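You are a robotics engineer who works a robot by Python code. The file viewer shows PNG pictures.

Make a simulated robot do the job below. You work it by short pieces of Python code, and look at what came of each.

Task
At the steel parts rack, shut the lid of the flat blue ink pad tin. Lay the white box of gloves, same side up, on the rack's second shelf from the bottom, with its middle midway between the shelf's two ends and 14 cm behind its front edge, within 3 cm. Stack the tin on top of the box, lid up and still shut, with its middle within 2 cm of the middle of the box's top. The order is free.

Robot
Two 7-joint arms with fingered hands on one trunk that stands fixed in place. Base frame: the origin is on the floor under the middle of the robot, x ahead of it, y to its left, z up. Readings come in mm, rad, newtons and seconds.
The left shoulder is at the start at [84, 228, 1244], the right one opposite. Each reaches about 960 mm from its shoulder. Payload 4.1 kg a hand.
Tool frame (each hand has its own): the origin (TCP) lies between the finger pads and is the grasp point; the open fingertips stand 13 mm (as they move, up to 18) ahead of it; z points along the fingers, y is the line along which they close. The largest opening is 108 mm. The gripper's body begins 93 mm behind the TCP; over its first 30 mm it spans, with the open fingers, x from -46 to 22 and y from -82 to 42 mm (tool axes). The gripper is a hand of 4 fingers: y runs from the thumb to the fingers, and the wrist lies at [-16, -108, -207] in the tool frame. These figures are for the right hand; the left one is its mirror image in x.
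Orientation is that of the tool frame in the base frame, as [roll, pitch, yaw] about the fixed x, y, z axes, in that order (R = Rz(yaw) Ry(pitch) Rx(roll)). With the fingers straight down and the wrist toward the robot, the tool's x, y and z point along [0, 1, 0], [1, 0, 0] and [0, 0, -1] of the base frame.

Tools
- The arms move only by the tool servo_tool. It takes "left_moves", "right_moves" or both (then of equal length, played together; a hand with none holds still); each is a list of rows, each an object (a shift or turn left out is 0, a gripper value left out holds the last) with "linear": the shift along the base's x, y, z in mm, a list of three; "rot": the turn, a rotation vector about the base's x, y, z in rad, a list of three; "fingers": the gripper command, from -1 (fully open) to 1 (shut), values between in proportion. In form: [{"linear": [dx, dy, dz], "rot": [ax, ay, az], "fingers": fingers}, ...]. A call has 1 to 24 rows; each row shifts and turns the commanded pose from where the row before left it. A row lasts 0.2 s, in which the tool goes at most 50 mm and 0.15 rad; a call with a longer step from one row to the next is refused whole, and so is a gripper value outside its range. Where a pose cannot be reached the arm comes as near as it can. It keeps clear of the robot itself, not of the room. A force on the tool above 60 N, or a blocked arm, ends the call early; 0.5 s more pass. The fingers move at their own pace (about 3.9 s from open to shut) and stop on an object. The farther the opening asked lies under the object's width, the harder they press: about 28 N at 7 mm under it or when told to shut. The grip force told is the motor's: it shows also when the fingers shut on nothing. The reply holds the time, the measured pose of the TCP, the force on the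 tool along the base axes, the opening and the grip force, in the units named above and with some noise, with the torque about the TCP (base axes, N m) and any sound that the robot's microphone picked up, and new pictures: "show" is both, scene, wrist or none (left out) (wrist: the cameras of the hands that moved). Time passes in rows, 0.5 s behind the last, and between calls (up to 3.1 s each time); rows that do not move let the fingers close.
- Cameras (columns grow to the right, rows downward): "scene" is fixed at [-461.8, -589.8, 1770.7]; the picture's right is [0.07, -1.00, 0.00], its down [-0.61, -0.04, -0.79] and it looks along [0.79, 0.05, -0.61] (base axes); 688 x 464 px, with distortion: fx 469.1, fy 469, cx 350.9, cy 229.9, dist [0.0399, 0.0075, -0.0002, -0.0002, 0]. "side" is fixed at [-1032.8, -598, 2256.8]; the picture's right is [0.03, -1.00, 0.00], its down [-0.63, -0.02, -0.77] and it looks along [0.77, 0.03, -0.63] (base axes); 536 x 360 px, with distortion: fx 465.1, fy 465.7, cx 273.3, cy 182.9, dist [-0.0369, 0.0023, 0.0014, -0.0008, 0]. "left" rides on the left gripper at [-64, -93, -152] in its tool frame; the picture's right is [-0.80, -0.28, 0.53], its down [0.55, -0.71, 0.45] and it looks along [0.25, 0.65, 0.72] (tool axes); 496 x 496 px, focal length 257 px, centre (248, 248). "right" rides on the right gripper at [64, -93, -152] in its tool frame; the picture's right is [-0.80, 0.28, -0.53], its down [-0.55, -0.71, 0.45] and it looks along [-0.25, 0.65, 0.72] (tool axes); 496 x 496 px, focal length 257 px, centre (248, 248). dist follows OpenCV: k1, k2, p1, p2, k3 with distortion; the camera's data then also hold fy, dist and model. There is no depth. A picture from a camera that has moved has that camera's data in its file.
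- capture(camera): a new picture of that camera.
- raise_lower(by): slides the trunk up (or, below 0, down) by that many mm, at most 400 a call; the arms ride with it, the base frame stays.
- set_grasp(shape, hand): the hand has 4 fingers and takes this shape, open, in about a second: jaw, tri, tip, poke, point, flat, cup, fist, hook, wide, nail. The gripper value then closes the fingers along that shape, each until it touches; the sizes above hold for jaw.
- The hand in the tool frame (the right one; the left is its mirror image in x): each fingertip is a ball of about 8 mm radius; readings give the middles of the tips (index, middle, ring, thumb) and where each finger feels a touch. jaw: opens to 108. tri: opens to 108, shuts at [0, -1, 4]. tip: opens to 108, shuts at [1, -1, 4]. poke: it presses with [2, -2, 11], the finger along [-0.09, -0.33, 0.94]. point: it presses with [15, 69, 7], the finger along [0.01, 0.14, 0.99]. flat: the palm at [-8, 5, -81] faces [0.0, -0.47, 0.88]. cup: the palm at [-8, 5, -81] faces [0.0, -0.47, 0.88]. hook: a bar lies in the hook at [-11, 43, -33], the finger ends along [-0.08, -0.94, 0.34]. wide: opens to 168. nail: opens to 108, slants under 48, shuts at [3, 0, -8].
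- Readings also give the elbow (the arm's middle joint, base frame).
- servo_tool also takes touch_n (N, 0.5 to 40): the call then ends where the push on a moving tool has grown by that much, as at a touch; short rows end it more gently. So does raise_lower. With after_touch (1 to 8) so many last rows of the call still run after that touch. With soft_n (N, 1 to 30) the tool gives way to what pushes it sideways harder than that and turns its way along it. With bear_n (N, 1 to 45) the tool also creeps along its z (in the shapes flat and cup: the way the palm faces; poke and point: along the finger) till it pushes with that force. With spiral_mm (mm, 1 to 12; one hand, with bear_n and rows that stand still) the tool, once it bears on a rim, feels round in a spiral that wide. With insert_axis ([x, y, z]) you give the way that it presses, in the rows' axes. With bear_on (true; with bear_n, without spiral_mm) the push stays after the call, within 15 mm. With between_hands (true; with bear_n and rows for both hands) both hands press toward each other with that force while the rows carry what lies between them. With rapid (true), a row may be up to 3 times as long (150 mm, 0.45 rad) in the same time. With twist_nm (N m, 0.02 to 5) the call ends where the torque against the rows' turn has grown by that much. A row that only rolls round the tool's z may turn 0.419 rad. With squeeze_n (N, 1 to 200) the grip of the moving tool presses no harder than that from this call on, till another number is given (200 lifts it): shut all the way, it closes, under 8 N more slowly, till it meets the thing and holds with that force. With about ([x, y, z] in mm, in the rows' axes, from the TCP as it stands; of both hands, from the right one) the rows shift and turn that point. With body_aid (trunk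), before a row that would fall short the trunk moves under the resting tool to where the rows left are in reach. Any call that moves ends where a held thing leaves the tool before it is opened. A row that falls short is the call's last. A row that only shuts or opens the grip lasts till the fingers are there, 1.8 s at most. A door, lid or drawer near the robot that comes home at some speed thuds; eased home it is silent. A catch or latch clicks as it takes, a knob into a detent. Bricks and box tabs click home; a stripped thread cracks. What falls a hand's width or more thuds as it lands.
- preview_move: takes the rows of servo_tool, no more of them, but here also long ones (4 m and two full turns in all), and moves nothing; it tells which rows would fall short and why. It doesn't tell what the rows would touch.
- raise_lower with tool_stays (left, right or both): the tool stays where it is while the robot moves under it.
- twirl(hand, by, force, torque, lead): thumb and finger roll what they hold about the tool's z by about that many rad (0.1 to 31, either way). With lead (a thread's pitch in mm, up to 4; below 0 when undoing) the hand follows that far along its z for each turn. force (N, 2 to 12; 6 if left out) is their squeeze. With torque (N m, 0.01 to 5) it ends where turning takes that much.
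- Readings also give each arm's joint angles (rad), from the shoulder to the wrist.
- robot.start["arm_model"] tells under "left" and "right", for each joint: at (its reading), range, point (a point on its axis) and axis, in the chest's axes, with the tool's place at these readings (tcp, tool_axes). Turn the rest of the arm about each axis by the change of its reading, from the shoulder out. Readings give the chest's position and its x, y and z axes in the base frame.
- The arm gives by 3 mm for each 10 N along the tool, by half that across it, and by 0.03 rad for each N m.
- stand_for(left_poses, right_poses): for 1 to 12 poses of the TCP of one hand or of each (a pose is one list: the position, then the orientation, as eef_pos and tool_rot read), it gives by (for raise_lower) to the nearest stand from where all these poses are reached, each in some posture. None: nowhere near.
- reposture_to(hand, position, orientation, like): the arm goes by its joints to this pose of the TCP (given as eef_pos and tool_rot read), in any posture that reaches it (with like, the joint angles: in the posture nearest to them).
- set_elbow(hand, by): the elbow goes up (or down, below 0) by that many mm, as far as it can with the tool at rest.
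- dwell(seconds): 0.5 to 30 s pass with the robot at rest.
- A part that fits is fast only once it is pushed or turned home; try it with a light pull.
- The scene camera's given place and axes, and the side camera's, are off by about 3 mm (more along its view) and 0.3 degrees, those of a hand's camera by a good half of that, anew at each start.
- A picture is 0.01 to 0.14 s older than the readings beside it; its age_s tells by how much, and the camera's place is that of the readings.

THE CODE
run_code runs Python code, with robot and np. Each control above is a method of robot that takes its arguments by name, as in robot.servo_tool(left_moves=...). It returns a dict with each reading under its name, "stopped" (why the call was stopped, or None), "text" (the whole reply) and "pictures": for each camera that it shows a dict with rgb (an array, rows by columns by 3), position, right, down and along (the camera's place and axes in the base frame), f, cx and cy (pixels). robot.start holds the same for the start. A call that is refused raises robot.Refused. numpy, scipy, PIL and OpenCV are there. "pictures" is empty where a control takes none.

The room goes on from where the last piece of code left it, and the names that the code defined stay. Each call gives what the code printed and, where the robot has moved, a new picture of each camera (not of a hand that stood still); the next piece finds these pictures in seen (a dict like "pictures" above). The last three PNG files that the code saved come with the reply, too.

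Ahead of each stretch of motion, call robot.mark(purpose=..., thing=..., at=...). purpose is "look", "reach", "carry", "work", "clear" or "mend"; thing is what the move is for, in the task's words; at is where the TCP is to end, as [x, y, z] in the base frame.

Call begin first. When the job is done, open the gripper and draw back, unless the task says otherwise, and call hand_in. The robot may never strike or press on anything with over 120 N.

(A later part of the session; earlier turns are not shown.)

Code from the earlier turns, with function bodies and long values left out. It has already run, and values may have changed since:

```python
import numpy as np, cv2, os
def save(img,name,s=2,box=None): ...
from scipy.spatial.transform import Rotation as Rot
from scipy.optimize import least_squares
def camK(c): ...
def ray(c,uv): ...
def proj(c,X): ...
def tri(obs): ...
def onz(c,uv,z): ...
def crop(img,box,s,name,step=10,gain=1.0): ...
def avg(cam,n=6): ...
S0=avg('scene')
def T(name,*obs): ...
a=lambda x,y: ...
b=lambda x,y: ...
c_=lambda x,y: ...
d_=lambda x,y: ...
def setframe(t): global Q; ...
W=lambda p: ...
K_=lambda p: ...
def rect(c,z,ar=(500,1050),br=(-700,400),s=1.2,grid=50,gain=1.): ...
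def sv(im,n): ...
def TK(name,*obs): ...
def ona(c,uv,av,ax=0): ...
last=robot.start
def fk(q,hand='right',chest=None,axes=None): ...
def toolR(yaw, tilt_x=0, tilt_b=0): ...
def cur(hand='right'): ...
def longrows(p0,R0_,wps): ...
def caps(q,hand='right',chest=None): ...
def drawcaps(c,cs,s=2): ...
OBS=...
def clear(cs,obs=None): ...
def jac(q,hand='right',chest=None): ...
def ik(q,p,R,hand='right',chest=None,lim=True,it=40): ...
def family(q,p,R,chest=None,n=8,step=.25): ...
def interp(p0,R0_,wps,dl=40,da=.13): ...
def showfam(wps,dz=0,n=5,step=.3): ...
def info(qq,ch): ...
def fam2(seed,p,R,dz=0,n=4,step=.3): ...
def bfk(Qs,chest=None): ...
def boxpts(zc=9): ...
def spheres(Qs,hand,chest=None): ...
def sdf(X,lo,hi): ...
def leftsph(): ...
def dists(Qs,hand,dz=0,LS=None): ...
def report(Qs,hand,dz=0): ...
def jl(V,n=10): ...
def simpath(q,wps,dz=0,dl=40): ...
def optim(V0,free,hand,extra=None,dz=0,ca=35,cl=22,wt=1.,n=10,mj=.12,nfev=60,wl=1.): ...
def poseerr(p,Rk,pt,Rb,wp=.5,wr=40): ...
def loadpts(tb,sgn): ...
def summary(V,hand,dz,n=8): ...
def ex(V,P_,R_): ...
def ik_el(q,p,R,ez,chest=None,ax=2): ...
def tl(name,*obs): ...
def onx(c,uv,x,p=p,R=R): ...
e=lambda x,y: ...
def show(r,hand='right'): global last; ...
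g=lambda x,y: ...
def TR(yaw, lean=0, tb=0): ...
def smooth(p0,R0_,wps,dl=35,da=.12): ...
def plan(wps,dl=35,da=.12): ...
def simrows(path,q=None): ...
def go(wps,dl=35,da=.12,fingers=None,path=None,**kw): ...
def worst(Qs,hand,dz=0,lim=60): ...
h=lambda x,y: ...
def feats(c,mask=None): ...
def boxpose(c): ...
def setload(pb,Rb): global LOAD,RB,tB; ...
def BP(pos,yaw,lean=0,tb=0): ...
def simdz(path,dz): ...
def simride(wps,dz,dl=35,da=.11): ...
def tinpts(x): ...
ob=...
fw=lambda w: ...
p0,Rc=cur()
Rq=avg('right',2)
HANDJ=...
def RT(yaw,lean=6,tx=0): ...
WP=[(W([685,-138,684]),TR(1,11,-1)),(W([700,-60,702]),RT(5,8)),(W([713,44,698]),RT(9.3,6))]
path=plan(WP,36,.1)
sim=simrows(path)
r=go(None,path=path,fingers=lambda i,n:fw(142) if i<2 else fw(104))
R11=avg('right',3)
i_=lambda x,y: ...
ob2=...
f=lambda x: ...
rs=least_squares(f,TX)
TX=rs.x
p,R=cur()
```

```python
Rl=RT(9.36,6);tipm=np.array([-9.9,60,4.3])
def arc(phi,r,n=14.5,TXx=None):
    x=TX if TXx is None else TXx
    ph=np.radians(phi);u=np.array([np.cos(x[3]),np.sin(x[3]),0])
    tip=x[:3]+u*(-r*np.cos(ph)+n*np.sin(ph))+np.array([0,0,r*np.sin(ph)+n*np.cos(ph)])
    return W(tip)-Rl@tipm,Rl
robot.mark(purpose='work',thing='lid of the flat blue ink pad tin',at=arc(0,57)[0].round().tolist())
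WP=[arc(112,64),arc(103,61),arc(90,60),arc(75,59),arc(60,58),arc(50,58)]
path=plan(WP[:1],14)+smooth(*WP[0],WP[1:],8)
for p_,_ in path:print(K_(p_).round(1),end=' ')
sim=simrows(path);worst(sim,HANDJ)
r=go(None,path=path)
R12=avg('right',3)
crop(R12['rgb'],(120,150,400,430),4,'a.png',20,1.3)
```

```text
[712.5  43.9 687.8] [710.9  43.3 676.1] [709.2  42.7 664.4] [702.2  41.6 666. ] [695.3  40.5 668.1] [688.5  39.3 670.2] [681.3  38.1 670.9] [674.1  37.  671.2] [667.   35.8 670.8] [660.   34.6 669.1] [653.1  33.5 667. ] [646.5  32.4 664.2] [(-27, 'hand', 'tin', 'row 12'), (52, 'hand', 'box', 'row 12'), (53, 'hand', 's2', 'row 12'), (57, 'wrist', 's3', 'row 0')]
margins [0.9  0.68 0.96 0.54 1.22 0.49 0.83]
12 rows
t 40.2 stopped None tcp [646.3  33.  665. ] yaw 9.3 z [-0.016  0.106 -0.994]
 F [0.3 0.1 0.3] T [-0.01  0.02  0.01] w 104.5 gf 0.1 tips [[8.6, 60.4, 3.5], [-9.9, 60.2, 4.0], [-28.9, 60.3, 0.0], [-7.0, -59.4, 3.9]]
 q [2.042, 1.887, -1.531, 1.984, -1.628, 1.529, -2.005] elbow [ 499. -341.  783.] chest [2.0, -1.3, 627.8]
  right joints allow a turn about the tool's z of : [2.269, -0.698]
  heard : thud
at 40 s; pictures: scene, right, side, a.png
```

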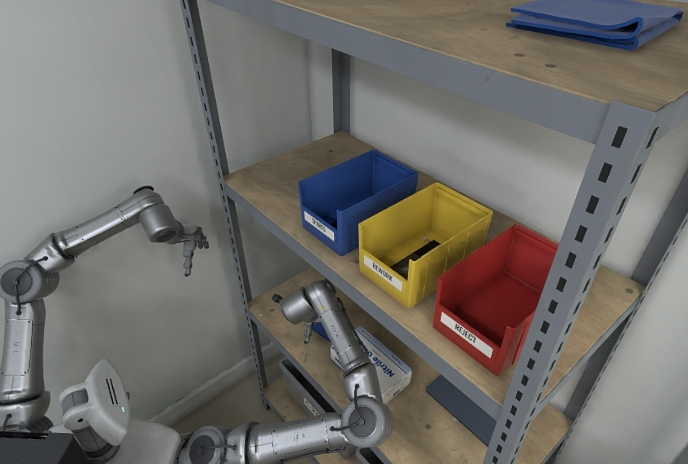

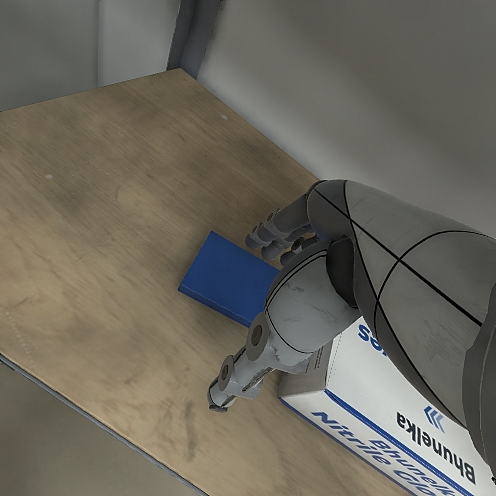

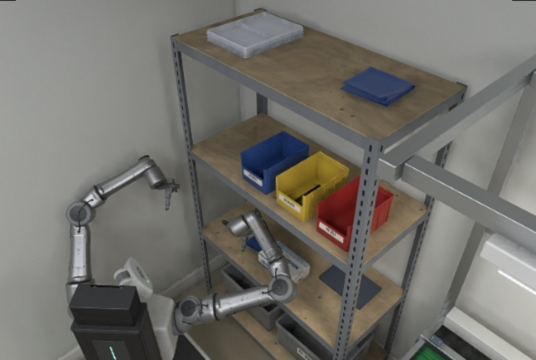

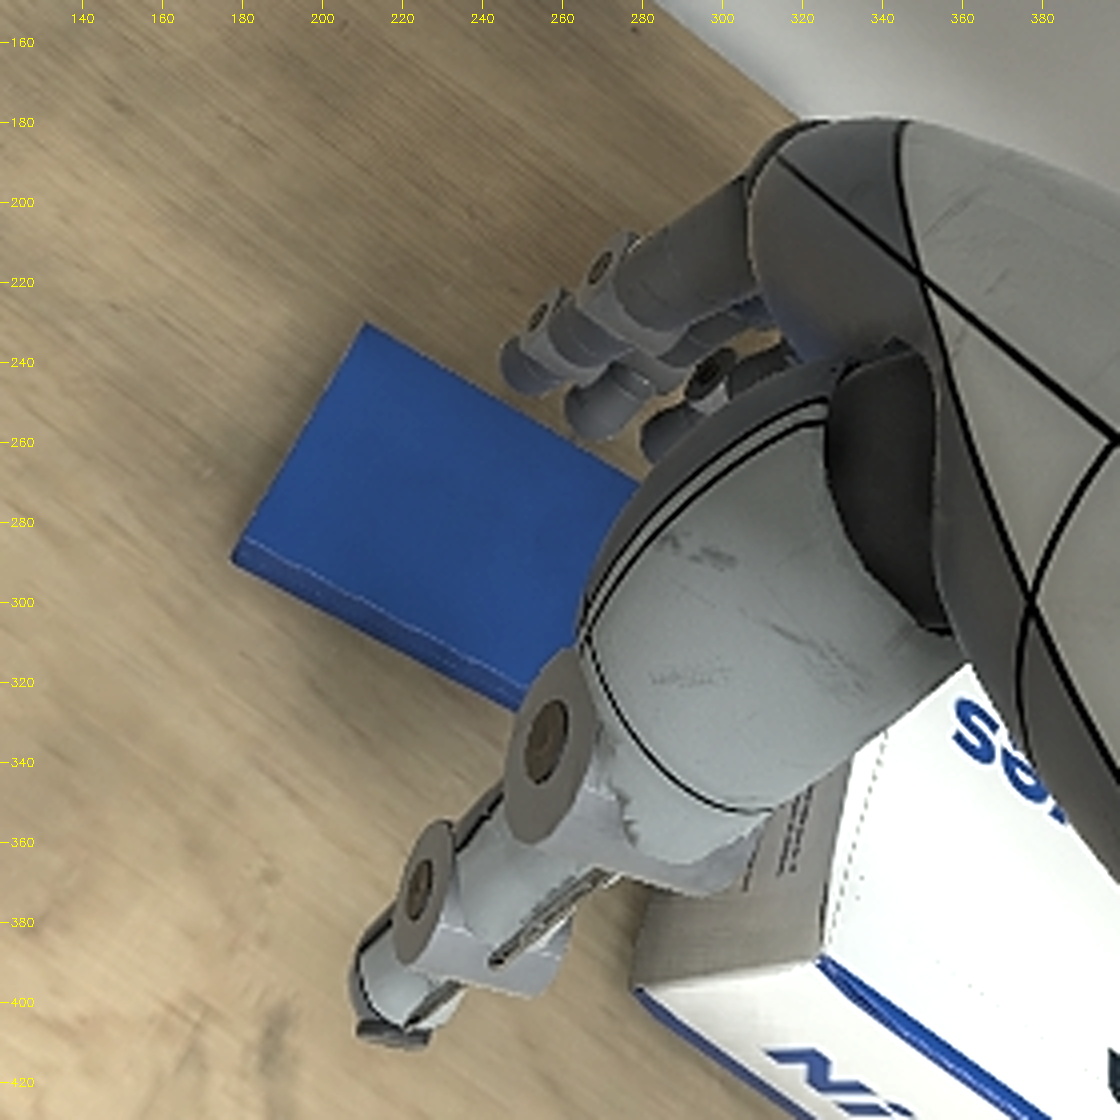

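```python
R12=avg('right',8)
crop(R12['rgb'],(170,260,260,335),13,'a.png',10,1.8)
j_=lambda x,y:(120+(x+.5)/4-.5,150+(y+.5)/4-.5)
FLb=K_(onz(R12,j_(231,561),596.4));F2=K_(onz(R12,j_(515,711),596.4));print(FLb,F2,np.degrees(np.arctan2(F2[0]-FLb[0],FLb[1]-F2[1])))
def onplane(c,uv,P0,n):
    o,v=ray(c,uv);o=K_(o);v=K_(v);return o+v*((P0-o)@n)/(v@n)
uu=np.array([np.cos(TX[3]),np.sin(TX[3]),0])
print(onplane(R12,j_(240,536),FLb,uu),onplane(R12,j_(515,685),FLb,uu))
print(K_(onz(R12,j_(366,322),611)))
p,R=cur()
print('thumb IP',onx(R12,j_(420,889),3,p,R),'MCP',onx(R12,j_(546,741),8,p,R),'index DIP',onx(R12,j_(538,318),17,p,R),'PIP',onx(R12,j_(601,268),18,p,R),'tip',onx(R12,j_(530,366),9,p,R))
crop(R11['rgb'],(125,270,260,390),8,'b.png',10,1.8)
crop(R12['rgb'],(195,195,305,420),5,'c.png',10,1.5)
```

```text
[655.298  78.769 596.4  ] [667.623   2.08  596.4  ] 9.130270155777822
[655.092  80.022 609.399] [666.933   8.165 607.845]
[725.564  90.772 611.   ]
thumb IP [  3.    -52.867 -13.256] MCP [  8.    -40.628 -45.457] index DIP [17.    55.792 -9.686] PIP [ 18.     49.628 -34.971] tip [ 9.    59.006  6.569]
at 40 s; pictures: a.png, b.png, c.png
```

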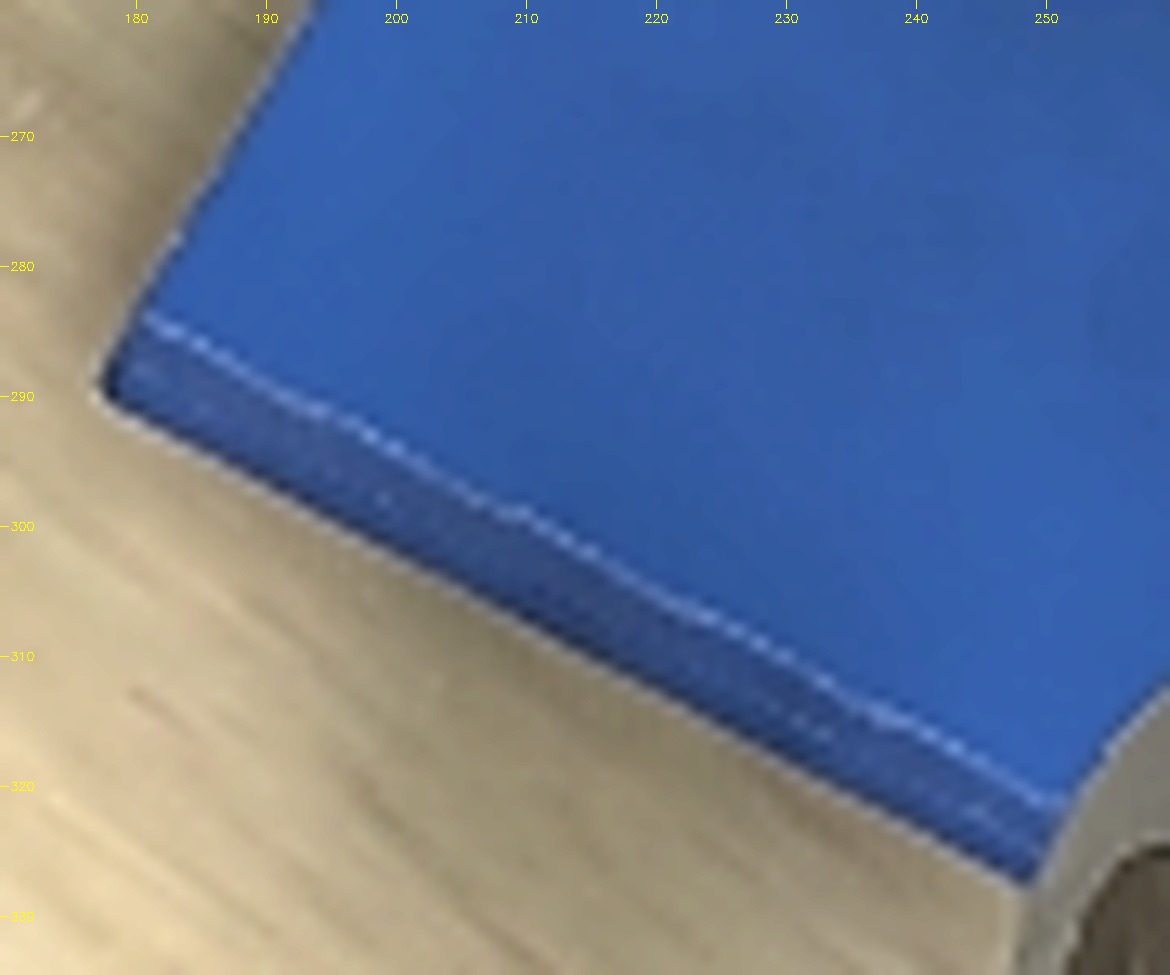

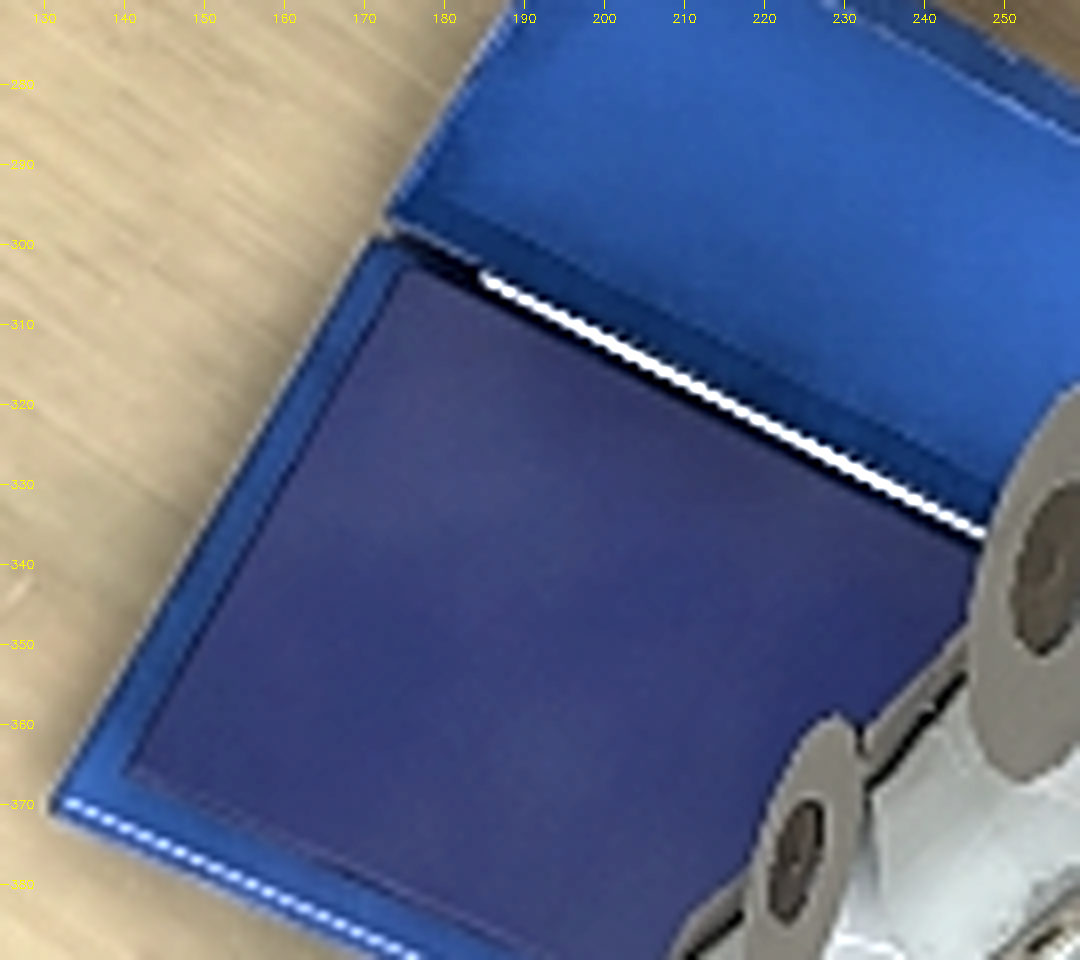

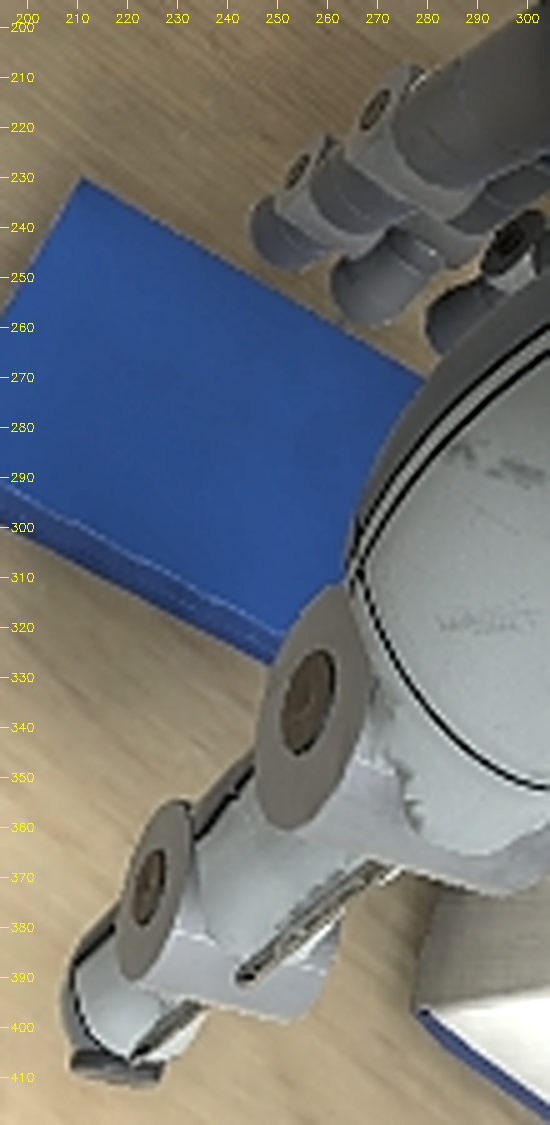

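```python
robot.mark(purpose='reach',thing='flat blue ink pad tin',at=W([697.5,37,612]).round().tolist())
WP=[(W([680,35.5,652]),RT(9.2,6)),(W([696,37,634]),RT(9.2,6)),(W([697.5,37,621]),RT(9.2,6))]
r=go(WP,16,.1,fingers=fw(86))
R13=avg('right',4)
p,R=cur()
for t in last['right_fingertips']:print(K_(p+R@np.array(t)))
crop(R13['rgb'],(110,170,360,420),4,'a.png',20,1.3)
```

```text
5 rows
t 41.7 stopped None tcp [697.9  38.3 619. ] yaw 9.3 z [-0.015  0.104 -0.994]
 F [ 0.9 -0.1 -0.3] T [ 0.   -0.01  0.01] w 88.1 gf 0.1 tips [[8.7, 50.3, 5.5], [-9.7, 49.8, 3.5], [-27.7, 50.6, -0.9], [-6.2, -50.1, 2.7]]
 q [1.922, 1.869, -1.587, 1.904, -1.686, 1.361, -2.056] elbow [ 505. -333.  778.] chest [2.1, -1.3, 627.8]
  right joints allow a turn about the tool's z of : [5.411, -0.698]
[746.067  55.568 614.522]
[748.567  37.222 614.582]
[752.322  19.231 617.072]
[649.431  24.418 615.586]
at 42 s; pictures: scene, right, side, a.png
```

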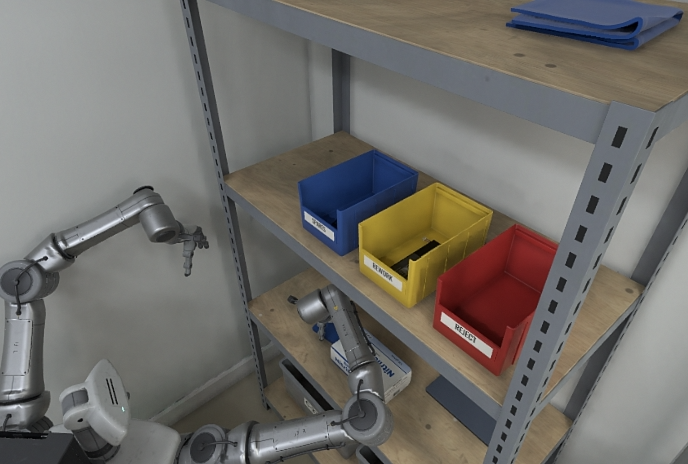

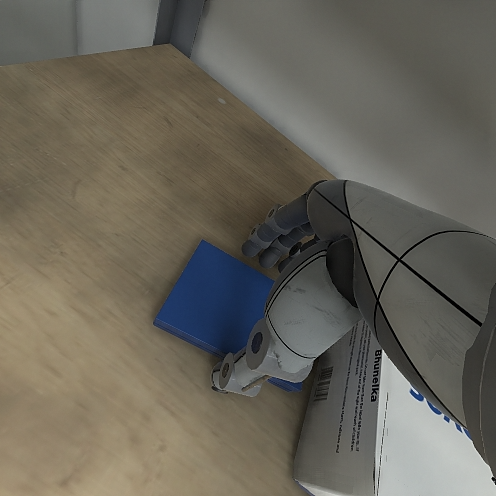

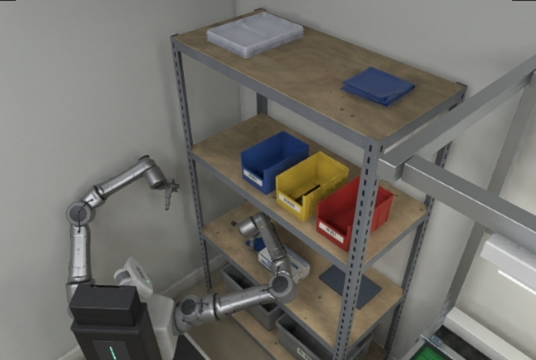

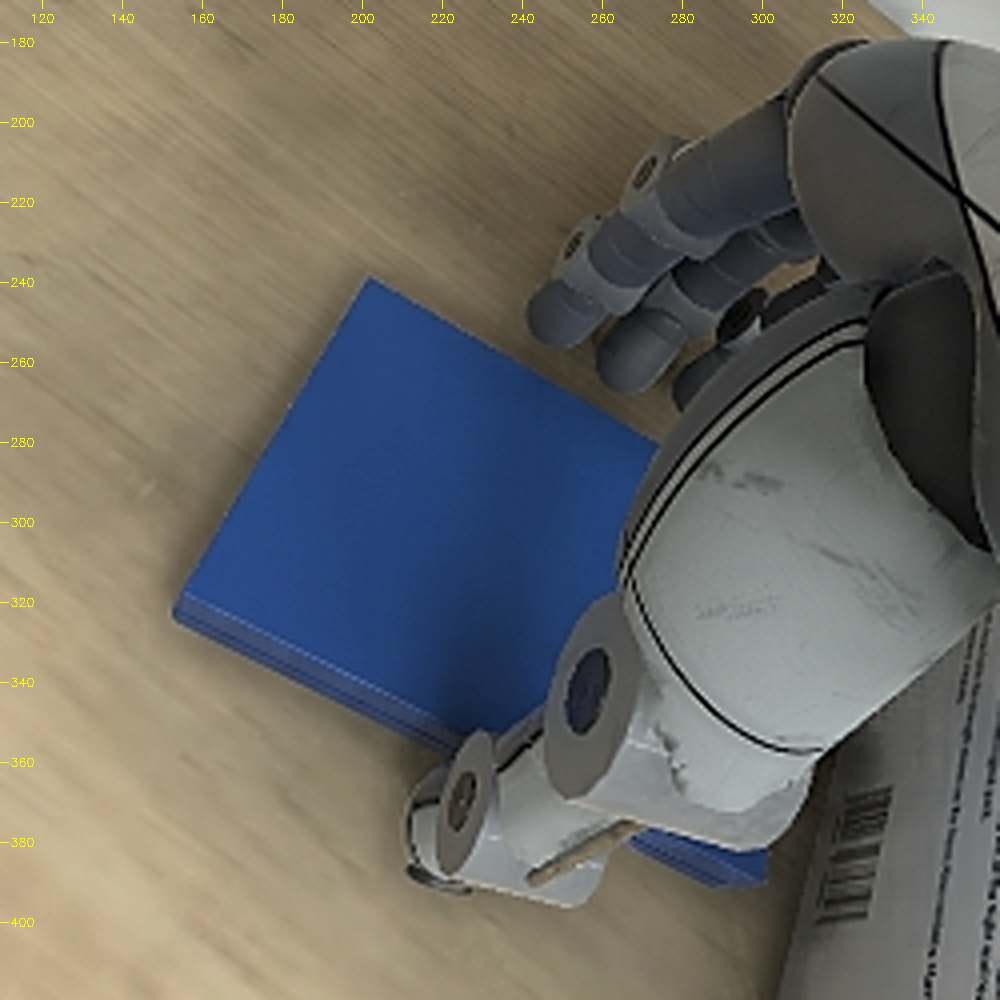

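```python
Rt_=RT(9.2,6,-1.8)
path=[(W([698,37.5,z]),Rt_) for z in(615,612.5,611,609.8,608.8,607.8,606.8)]
r=go(None,path=path,touch_n=2.5)
R14=avg('right',3)
p,R=cur()
for t in last['right_fingertips']:print(K_(p+R@np.array(t)))
crop(R14['rgb'],(110,170,360,420),4,'a.png',20,1.3)
```

```text
7 rows
t 43.1 stopped stopped in row 5 (right hand): the force on the tool changed by as much as was asked; the commanded pose now lies on the row's line, as far along as the tool got tcp [696.9  36.  611.5] yaw 9.3 z [ 0.01   0.107 -0.994]
 F [ 0.8 -0.8  1.2] T [-0.01  0.08 -0.01] w 88.6 gf 0.0 tips [[8.7, 50.3, 5.5], [-9.7, 49.8, 3.5], [-27.7, 50.6, -0.9], [-6.8, -51.1, 2.4]]
 q [1.911, 1.883, -1.588, 1.939, -1.721, 1.339, -2.028] elbow [ 502. -337.  779.] chest [2.0, -1.3, 627.8]
  right_touch : [None, None, None, [-9.9, -55.6, 11.3]]
  right joints allow a turn about the tool's z of : [5.236, -0.698]
  stopped in row 5 (right hand) : the force on the tool changed by as much as was asked; the commanded pose now lies on the row's line, as far along as the tool got
[745.117  53.213 608.315]
[747.602  34.865 608.38 ]
[751.28   16.863 610.908]
[647.572  21.351 607.006]
at 43 s; pictures: scene, right, side, a.png
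```

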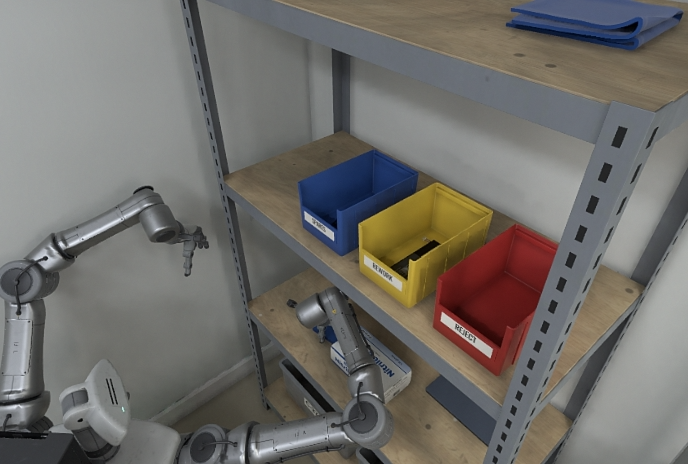

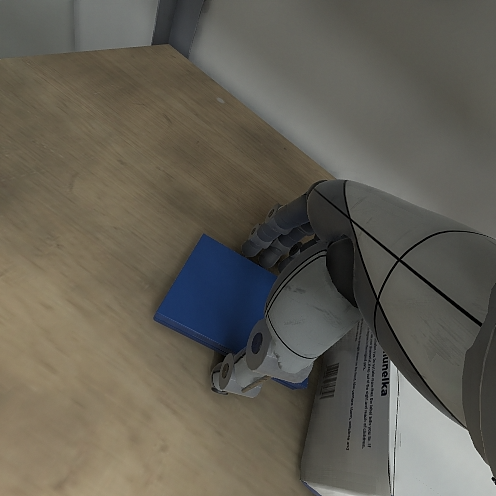

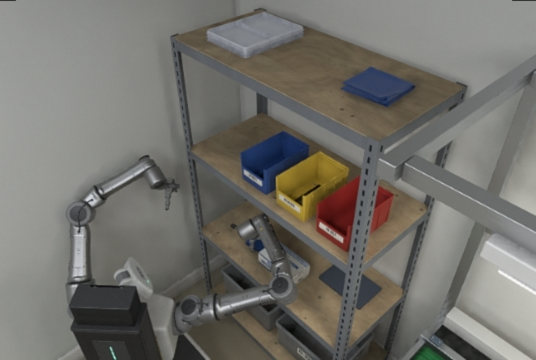

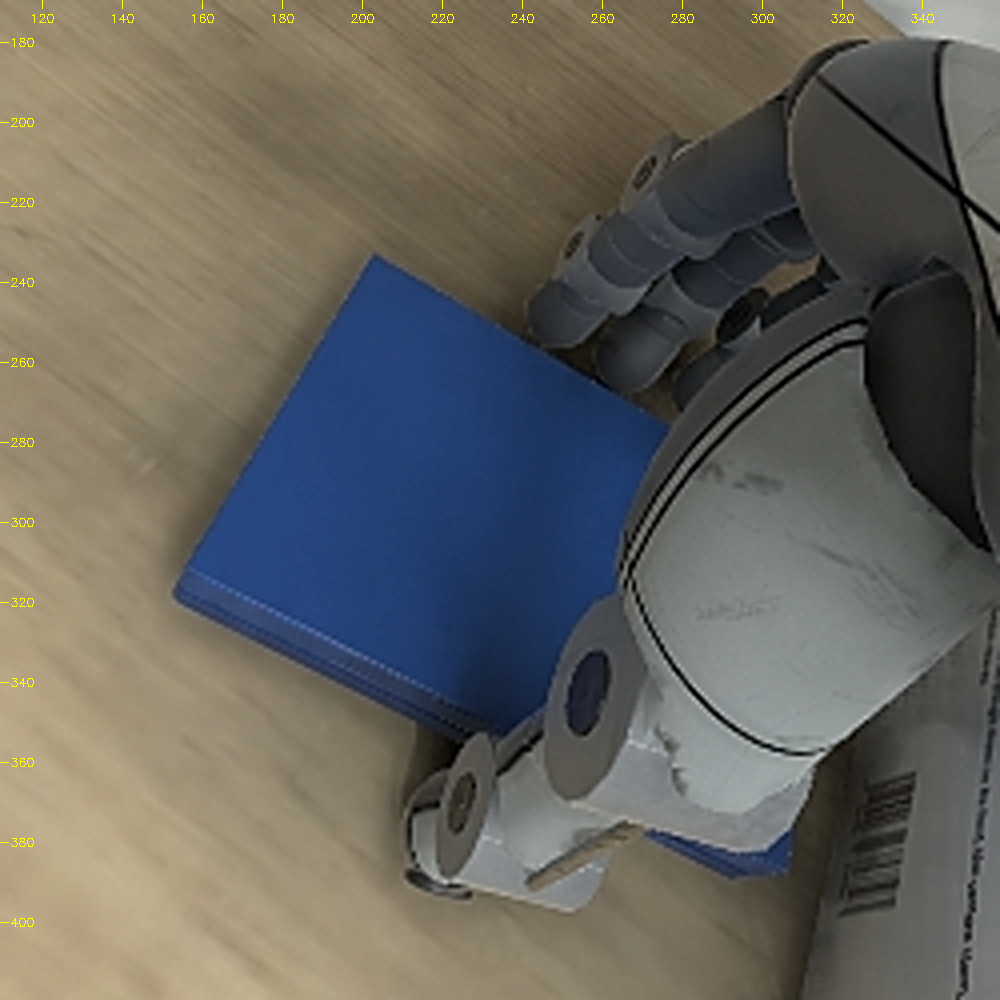

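```python
Rt_=RT(9.2,6,-0.5);pt=W([698,37,610.2])
r=go(None,path=[(pt,Rt_)]*3,fingers=lambda i,n:fw(86) if i<1 else 1,squeeze_n=24)
R15=avg('right',3)
p,R=cur()
for t in last['right_fingertips']:print(K_(p+R@np.array(t)))
for t in last.get('right_touch',[]):print('touch',None if t is None else K_(p+R@np.array(t)))
crop(R15['rgb'],(110,170,360,420),4,'a.png',20,1.6)
```

```text
3 rows
t 45.8 stopped None tcp [698.6  38.  612. ] yaw 8.8 z [-0.001  0.104 -0.995]
 F [1.9 0.2 2.6] T [-0.04  0.04 -0.05] w 64.2 gf 24.2 tips [[7.9, 38.4, 4.1], [-8.5, 39.0, 3.5], [-27.9, 38.7, -0.5], [-4.3, -43.2, 2.5]]
 q [1.908, 1.874, -1.59, 1.925, -1.714, 1.344, -2.028] elbow [ 507. -336.  780.] chest [1.9, -1.2, 627.8]
  left_mean force : [-0.14, 0.17, -0.15]
  right_mean force : [0.67, -0.38, 3.45]
  right_touch : [[9.4, 33.7, 4.0], [-10.2, 35.4, 5.8], [-28.0, 34.0, -0.2], [-4.6, -37.5, 2.9]]
  right joints allow a turn about the tool's z of : [5.411, -0.698]
[735.272  52.051 609.33 ]
[738.393  35.964 608.25 ]
[741.089  16.438 610.229]
[656.529  27.38  608.401]
touch [730.397  52.793 609.511]
touch [735.097  33.981 605.732]
touch [736.461  15.65  609.847]
touch [662.207  28.001 608.061]
at 46 s; pictures: scene, right, side, a.png
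```

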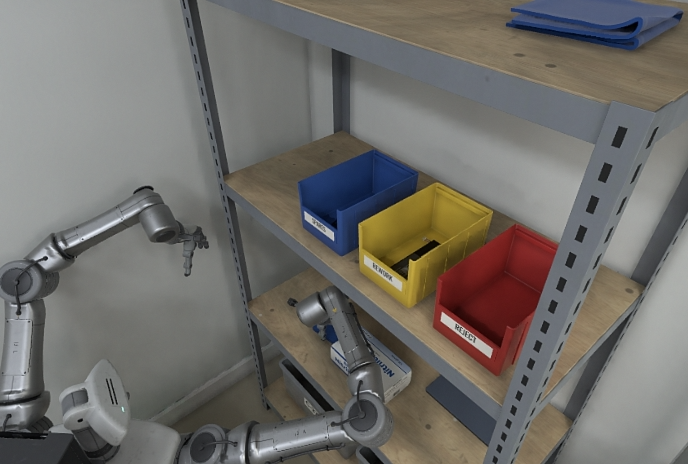

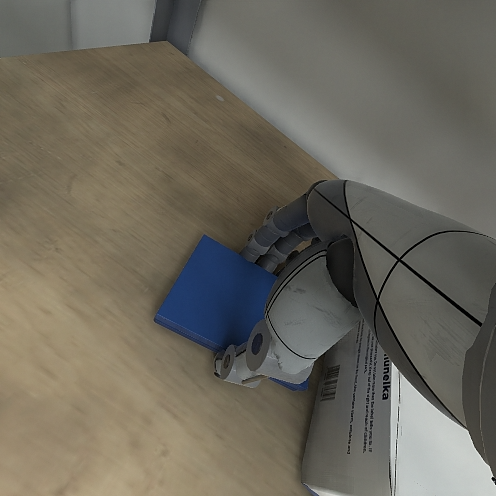

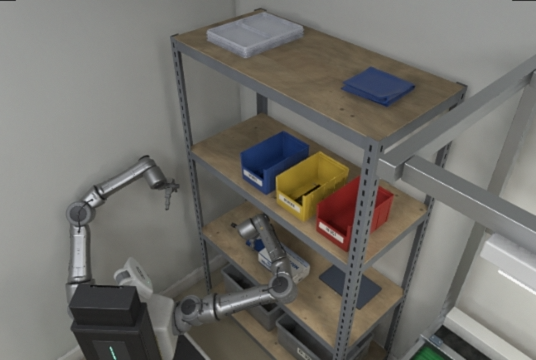

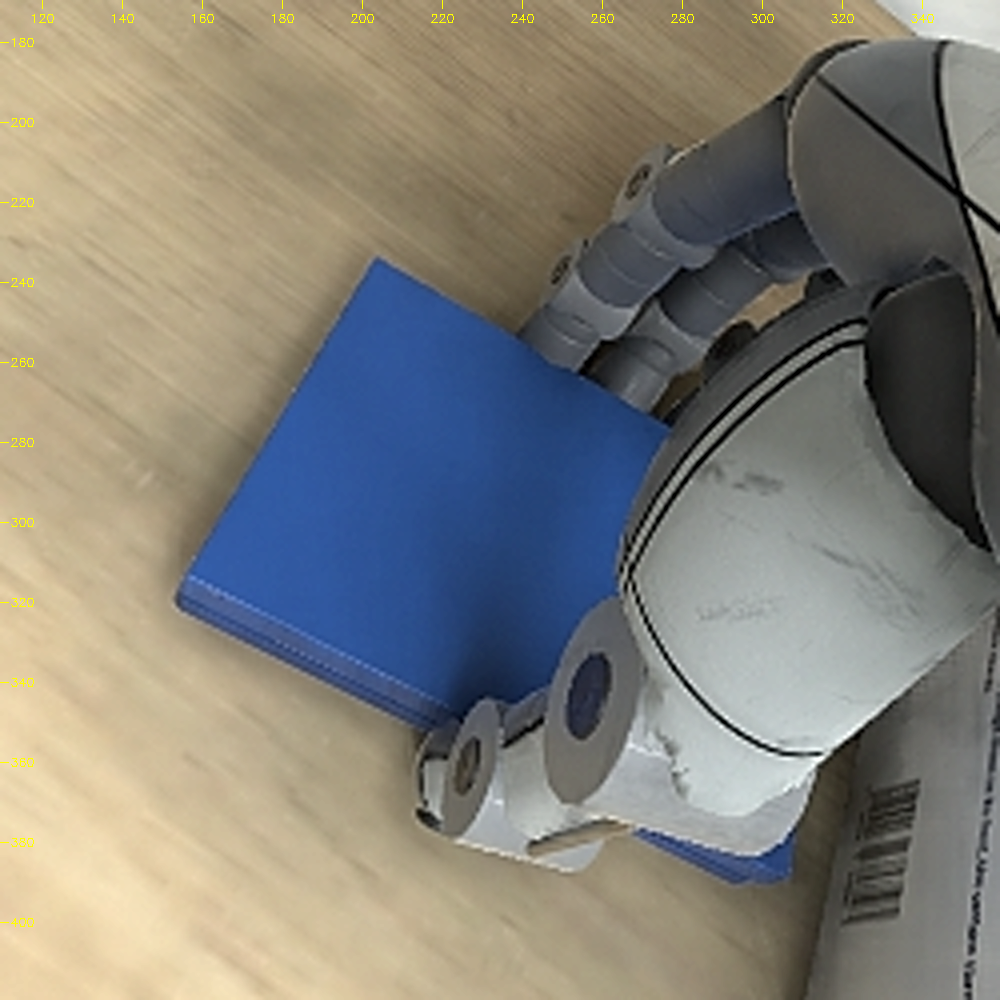

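```python
pose15=cur()
robot.mark(purpose='carry',thing='flat blue ink pad tin',at=W([686,-146,679]).round().tolist())
r=robot.servo_tool(right_moves=[dict(linear=[0,0,d]) for d in(2,2.5,2.5)]);show(r)
R16=avg('right',4)
sv(np.hstack([cv2.resize(np.clip(c['rgb'][220:400,140:320]*1.6,0,255).astype(np.uint8),None,fx=4,fy=4,interpolation=cv2.INTER_CUBIC) for c in(R15,R16)]),'a.png')
```

```text
t 47.7 stopped None tcp [697.6  36.3 617.2] yaw 8.8 z [-0.002  0.106 -0.994]
 F [-0.1  1.1  0.1] T [-0.01  0.02 -0.01] w 63.9 gf 24.4 tips [[7.9, 38.4, 4.1], [-8.5, 39.0, 3.5], [-27.9, 38.7, -0.5], [-4.3, -43.2, 2.5]]
 q [1.913, 1.873, -1.58, 1.918, -1.705, 1.358, -2.035] elbow [ 501. -337.  781.] chest [2.1, -1.3, 627.8]
  right_touch : [[9.0, 34.0, 3.9], [-9.0, 34.5, 3.6], [-29.2, 34.1, -0.9], [-5.1, -38.0, 3.5]]
  right joints allow a turn about the tool's z of : [5.411, -0.698]
at 48 s; pictures: scene, right, side, a.png
```

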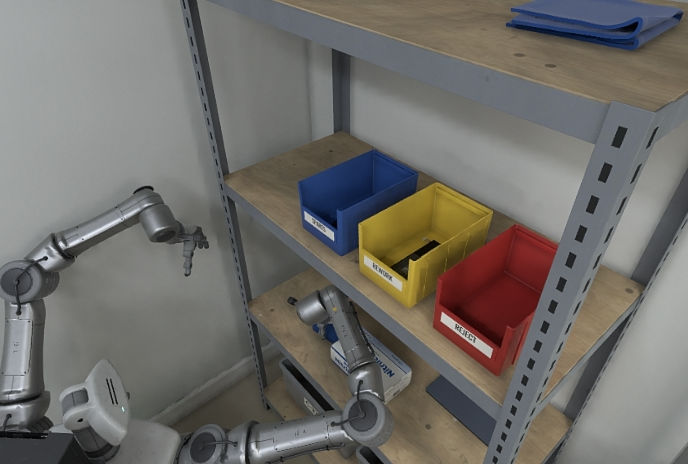

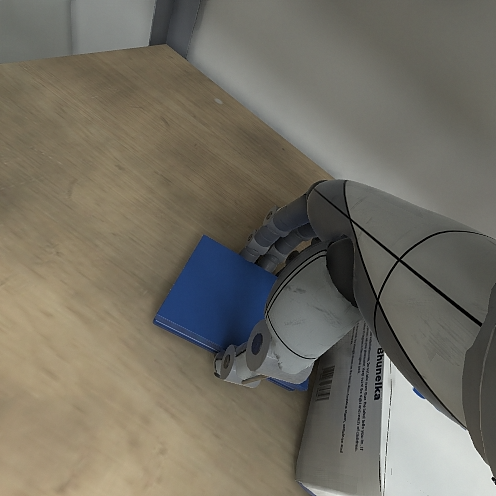

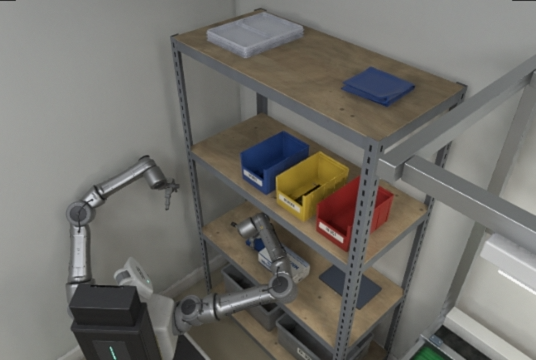

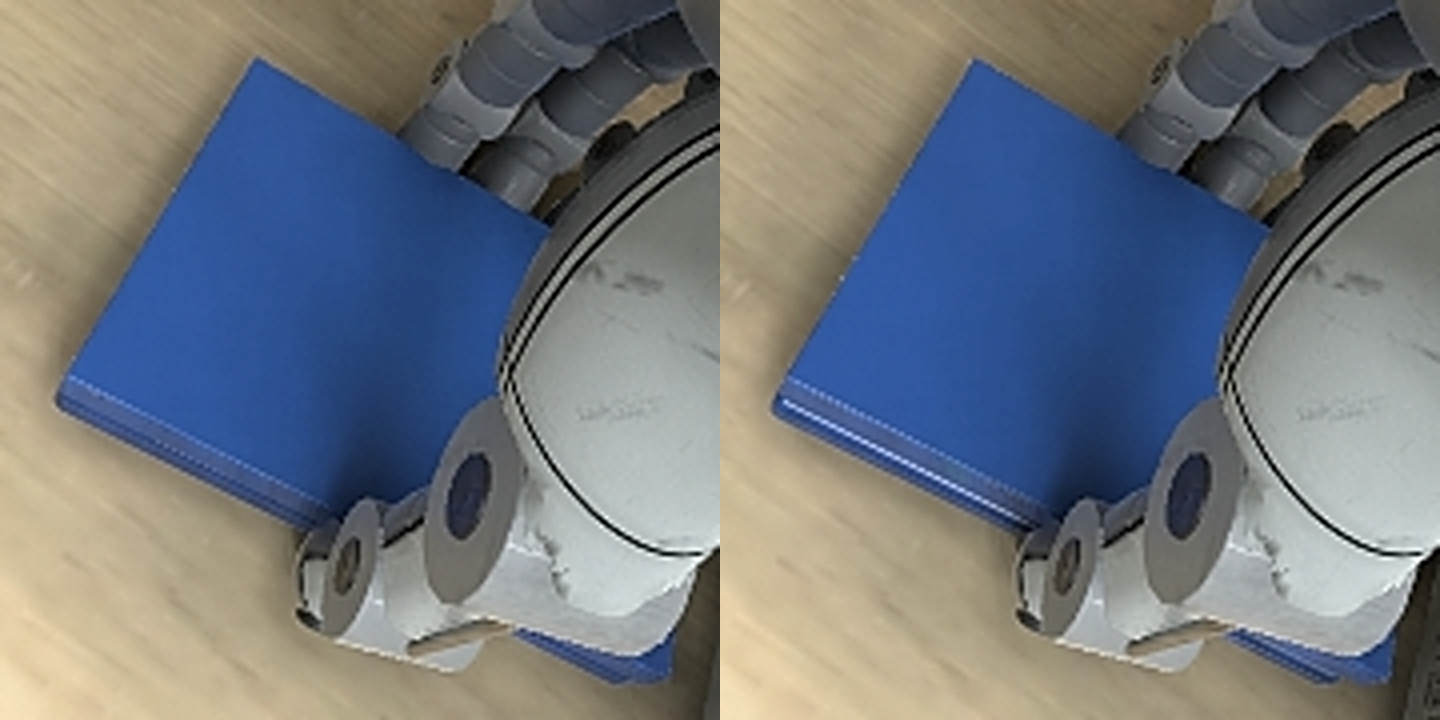

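```python
def prof(c):
    # mean profile across the tin's front edge
    A=np.array([162,316.5]);B=np.array([205,339.]);t=(B-A)/np.linalg.norm(B-A);n=np.array([-t[1],t[0]])
    s=np.arange(-4,14,.5);L=np.linspace(0,np.linalg.norm(B-A)*.4,30)
    U=A+L[:,None,None]*t+s[None,:,None]*n
    im=cv2.remap(c['rgb'],U[...,0].astype(np.float32),U[...,1].astype(np.float32),cv2.INTER_CUBIC).astype(float).mean(0)
    return s,im,A+L.mean()*t,n
s,i15,A_,n_=prof(R15);_,i16,_,_=prof(R16)
for k in range(len(s)):print(s[k],i15[k].round(),i16[k].round())
```

```text
-4.0 [ 32.  57. 103.] [ 32.  56. 102.]
-3.5 [ 32.  57. 103.] [ 32.  56. 102.]
-3.0 [ 32.  57. 104.] [ 32.  57. 102.]
-2.5 [ 32.  57. 103.] [ 32.  56. 102.]
-2.0 [ 30.  54. 100.] [ 31.  55. 100.]
-1.5 [30. 54. 99.] [28. 52. 96.]
-1.0 [ 41.  63. 107.] [33. 55. 99.]
-0.5 [ 53.  74. 115.] [ 49.  70. 112.]
0.0 [ 53.  71. 110.] [ 61.  80. 120.]
0.5 [46. 62. 99.] [ 57.  74. 111.]
1.0 [45. 59. 93.] [48. 63. 99.]
1.5 [46. 59. 92.] [45. 59. 92.]
2.0 [47. 60. 91.] [46. 59. 91.]
2.5 [47. 60. 91.] [48. 61. 93.]
3.0 [48. 61. 92.] [49. 62. 93.]
3.5 [48. 61. 93.] [49. 62. 93.]
4.0 [44. 58. 90.] [43. 56. 88.]
4.5 [36. 50. 83.] [38. 51. 83.]
5.0 [33. 47. 80.] [ 55.  69. 101.]
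5.5 [39. 52. 84.] [ 88. 102. 136.]
6.0 [44. 56. 86.] [ 90. 105. 140.]
6.5 [43. 54. 80.] [ 55.  71. 106.]
7.0 [40. 48. 70.] [28. 44. 80.]
7.5 [44. 49. 64.] [24. 40. 75.]
8.0 [63. 64. 72.] [32. 46. 79.]
8.5 [84. 82. 82.] [42. 54. 82.]
9.0 [91. 87. 80.] [46. 55. 77.]
9.5 [90. 83. 73.] [49. 54. 70.]
10.0 [90. 83. 70.] [63. 65. 73.]
10.5 [92. 84. 70.] [82. 80. 80.]
11.0 [94. 86. 72.] [90. 85. 79.]
11.5 [96. 88. 73.] [89. 83. 72.]
12.0 [97. 89. 75.] [89. 82. 69.]
12.5 [99. 91. 76.] [90. 83. 69.]
13.0 [101.  93.  77.] [92. 85. 70.]
13.5 [104.  95.  79.] [95. 87. 72.]
at 48 s; pictures: none, as the robot has not moved
```

```python
OBS.pop('tin',None)
p15,Rr15=pose15
TC=W([698.5,31.2,610.5]);RTin=Q@Rot.from_euler('z',9.2,degrees=True).as_matrix()
tT=Rr15.T@(TC-p15);RTt=Rr15.T@RTin
def TP(pos,yaw,pitch=0):
    Rb=Q@Rot.from_euler('yz',[pitch,yaw],degrees=True).as_matrix();R=Rb@RTt.T;return W(pos)-R@tT,R
WP=[TP([692,31,611.8],8.5),TP([640,33,611.5],4),TP([582,34,611.3],.3),TP([574,34,610.5],0)]
robot.mark(purpose='carry',thing='flat blue ink pad tin',at=WP[-1][0].round().tolist())
path=[WP[0]]+smooth(*WP[0],WP[1:3],18,.05)+[WP[-1]]
sim=simrows(path);report(sim[-1:],HANDJ);worst(sim,HANDJ)
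p0,Rc=cur();tx=robot.preview_move(right_moves=longrows(p0,Rc,path))['text'];print(tx)
if tx.startswith('every'):
    r=go(None,path=path)
    R17=avg('right',4);crop(R17['rgb'],(110,170,360,420),4,'a.png',20,1.4)
    sv(rect(R17,597,(490,680),(-80,150),4,10,1.3),'b.png')
```

```text
[ 2.    1.83 -1.51  2.26 -1.69  1.64 -1.55] tcp [575.  41. 612.] el [ 507. -324.  790.] yaw 0 tilt 5  hand-s2 1
[(1, 'hand', 's2', 'row 9'), (37, 'hand', 'box', 'row 9')]
margins [0.96 0.69 0.98 0.25 1.13 0.36 0.97]
every row is in reach
right fingertips at the last pose, as now bent (base frame): [[470.0, -399.0, 609.0], [458.0, -412.0, 608.0], [444.0, -426.0, 610.0], [403.0, -351.0, 608.0]]
9 rows
t 50.0 stopped None tcp [575.5  41.1 612.9] yaw -0.3 z [ 0.013  0.103 -0.995]
 F [-0.6  0.7  0.5] T [-0.01 -0.    0.01] w 61.4 gf 24.0 tips [[7.9, 38.4, 4.1], [-8.5, 39.0, 3.5], [-27.9, 38.7, -0.5], [-4.3, -43.2, 2.5]]
 q [1.974, 1.838, -1.464, 2.262, -1.676, 1.651, -1.552] elbow [ 509. -327.  793.] chest [2.0, -1.1, 627.8]
  right_touch : [[9.3, 34.0, 3.8], [-8.9, 33.5, 5.1], [-27.9, 33.4, -0.5], [-4.9, -37.8, 2.9]]
  right joints allow a turn about the tool's z of : [4.887, -1.047]
at 50 s; pictures: scene, right, side, a.png, b.png
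```

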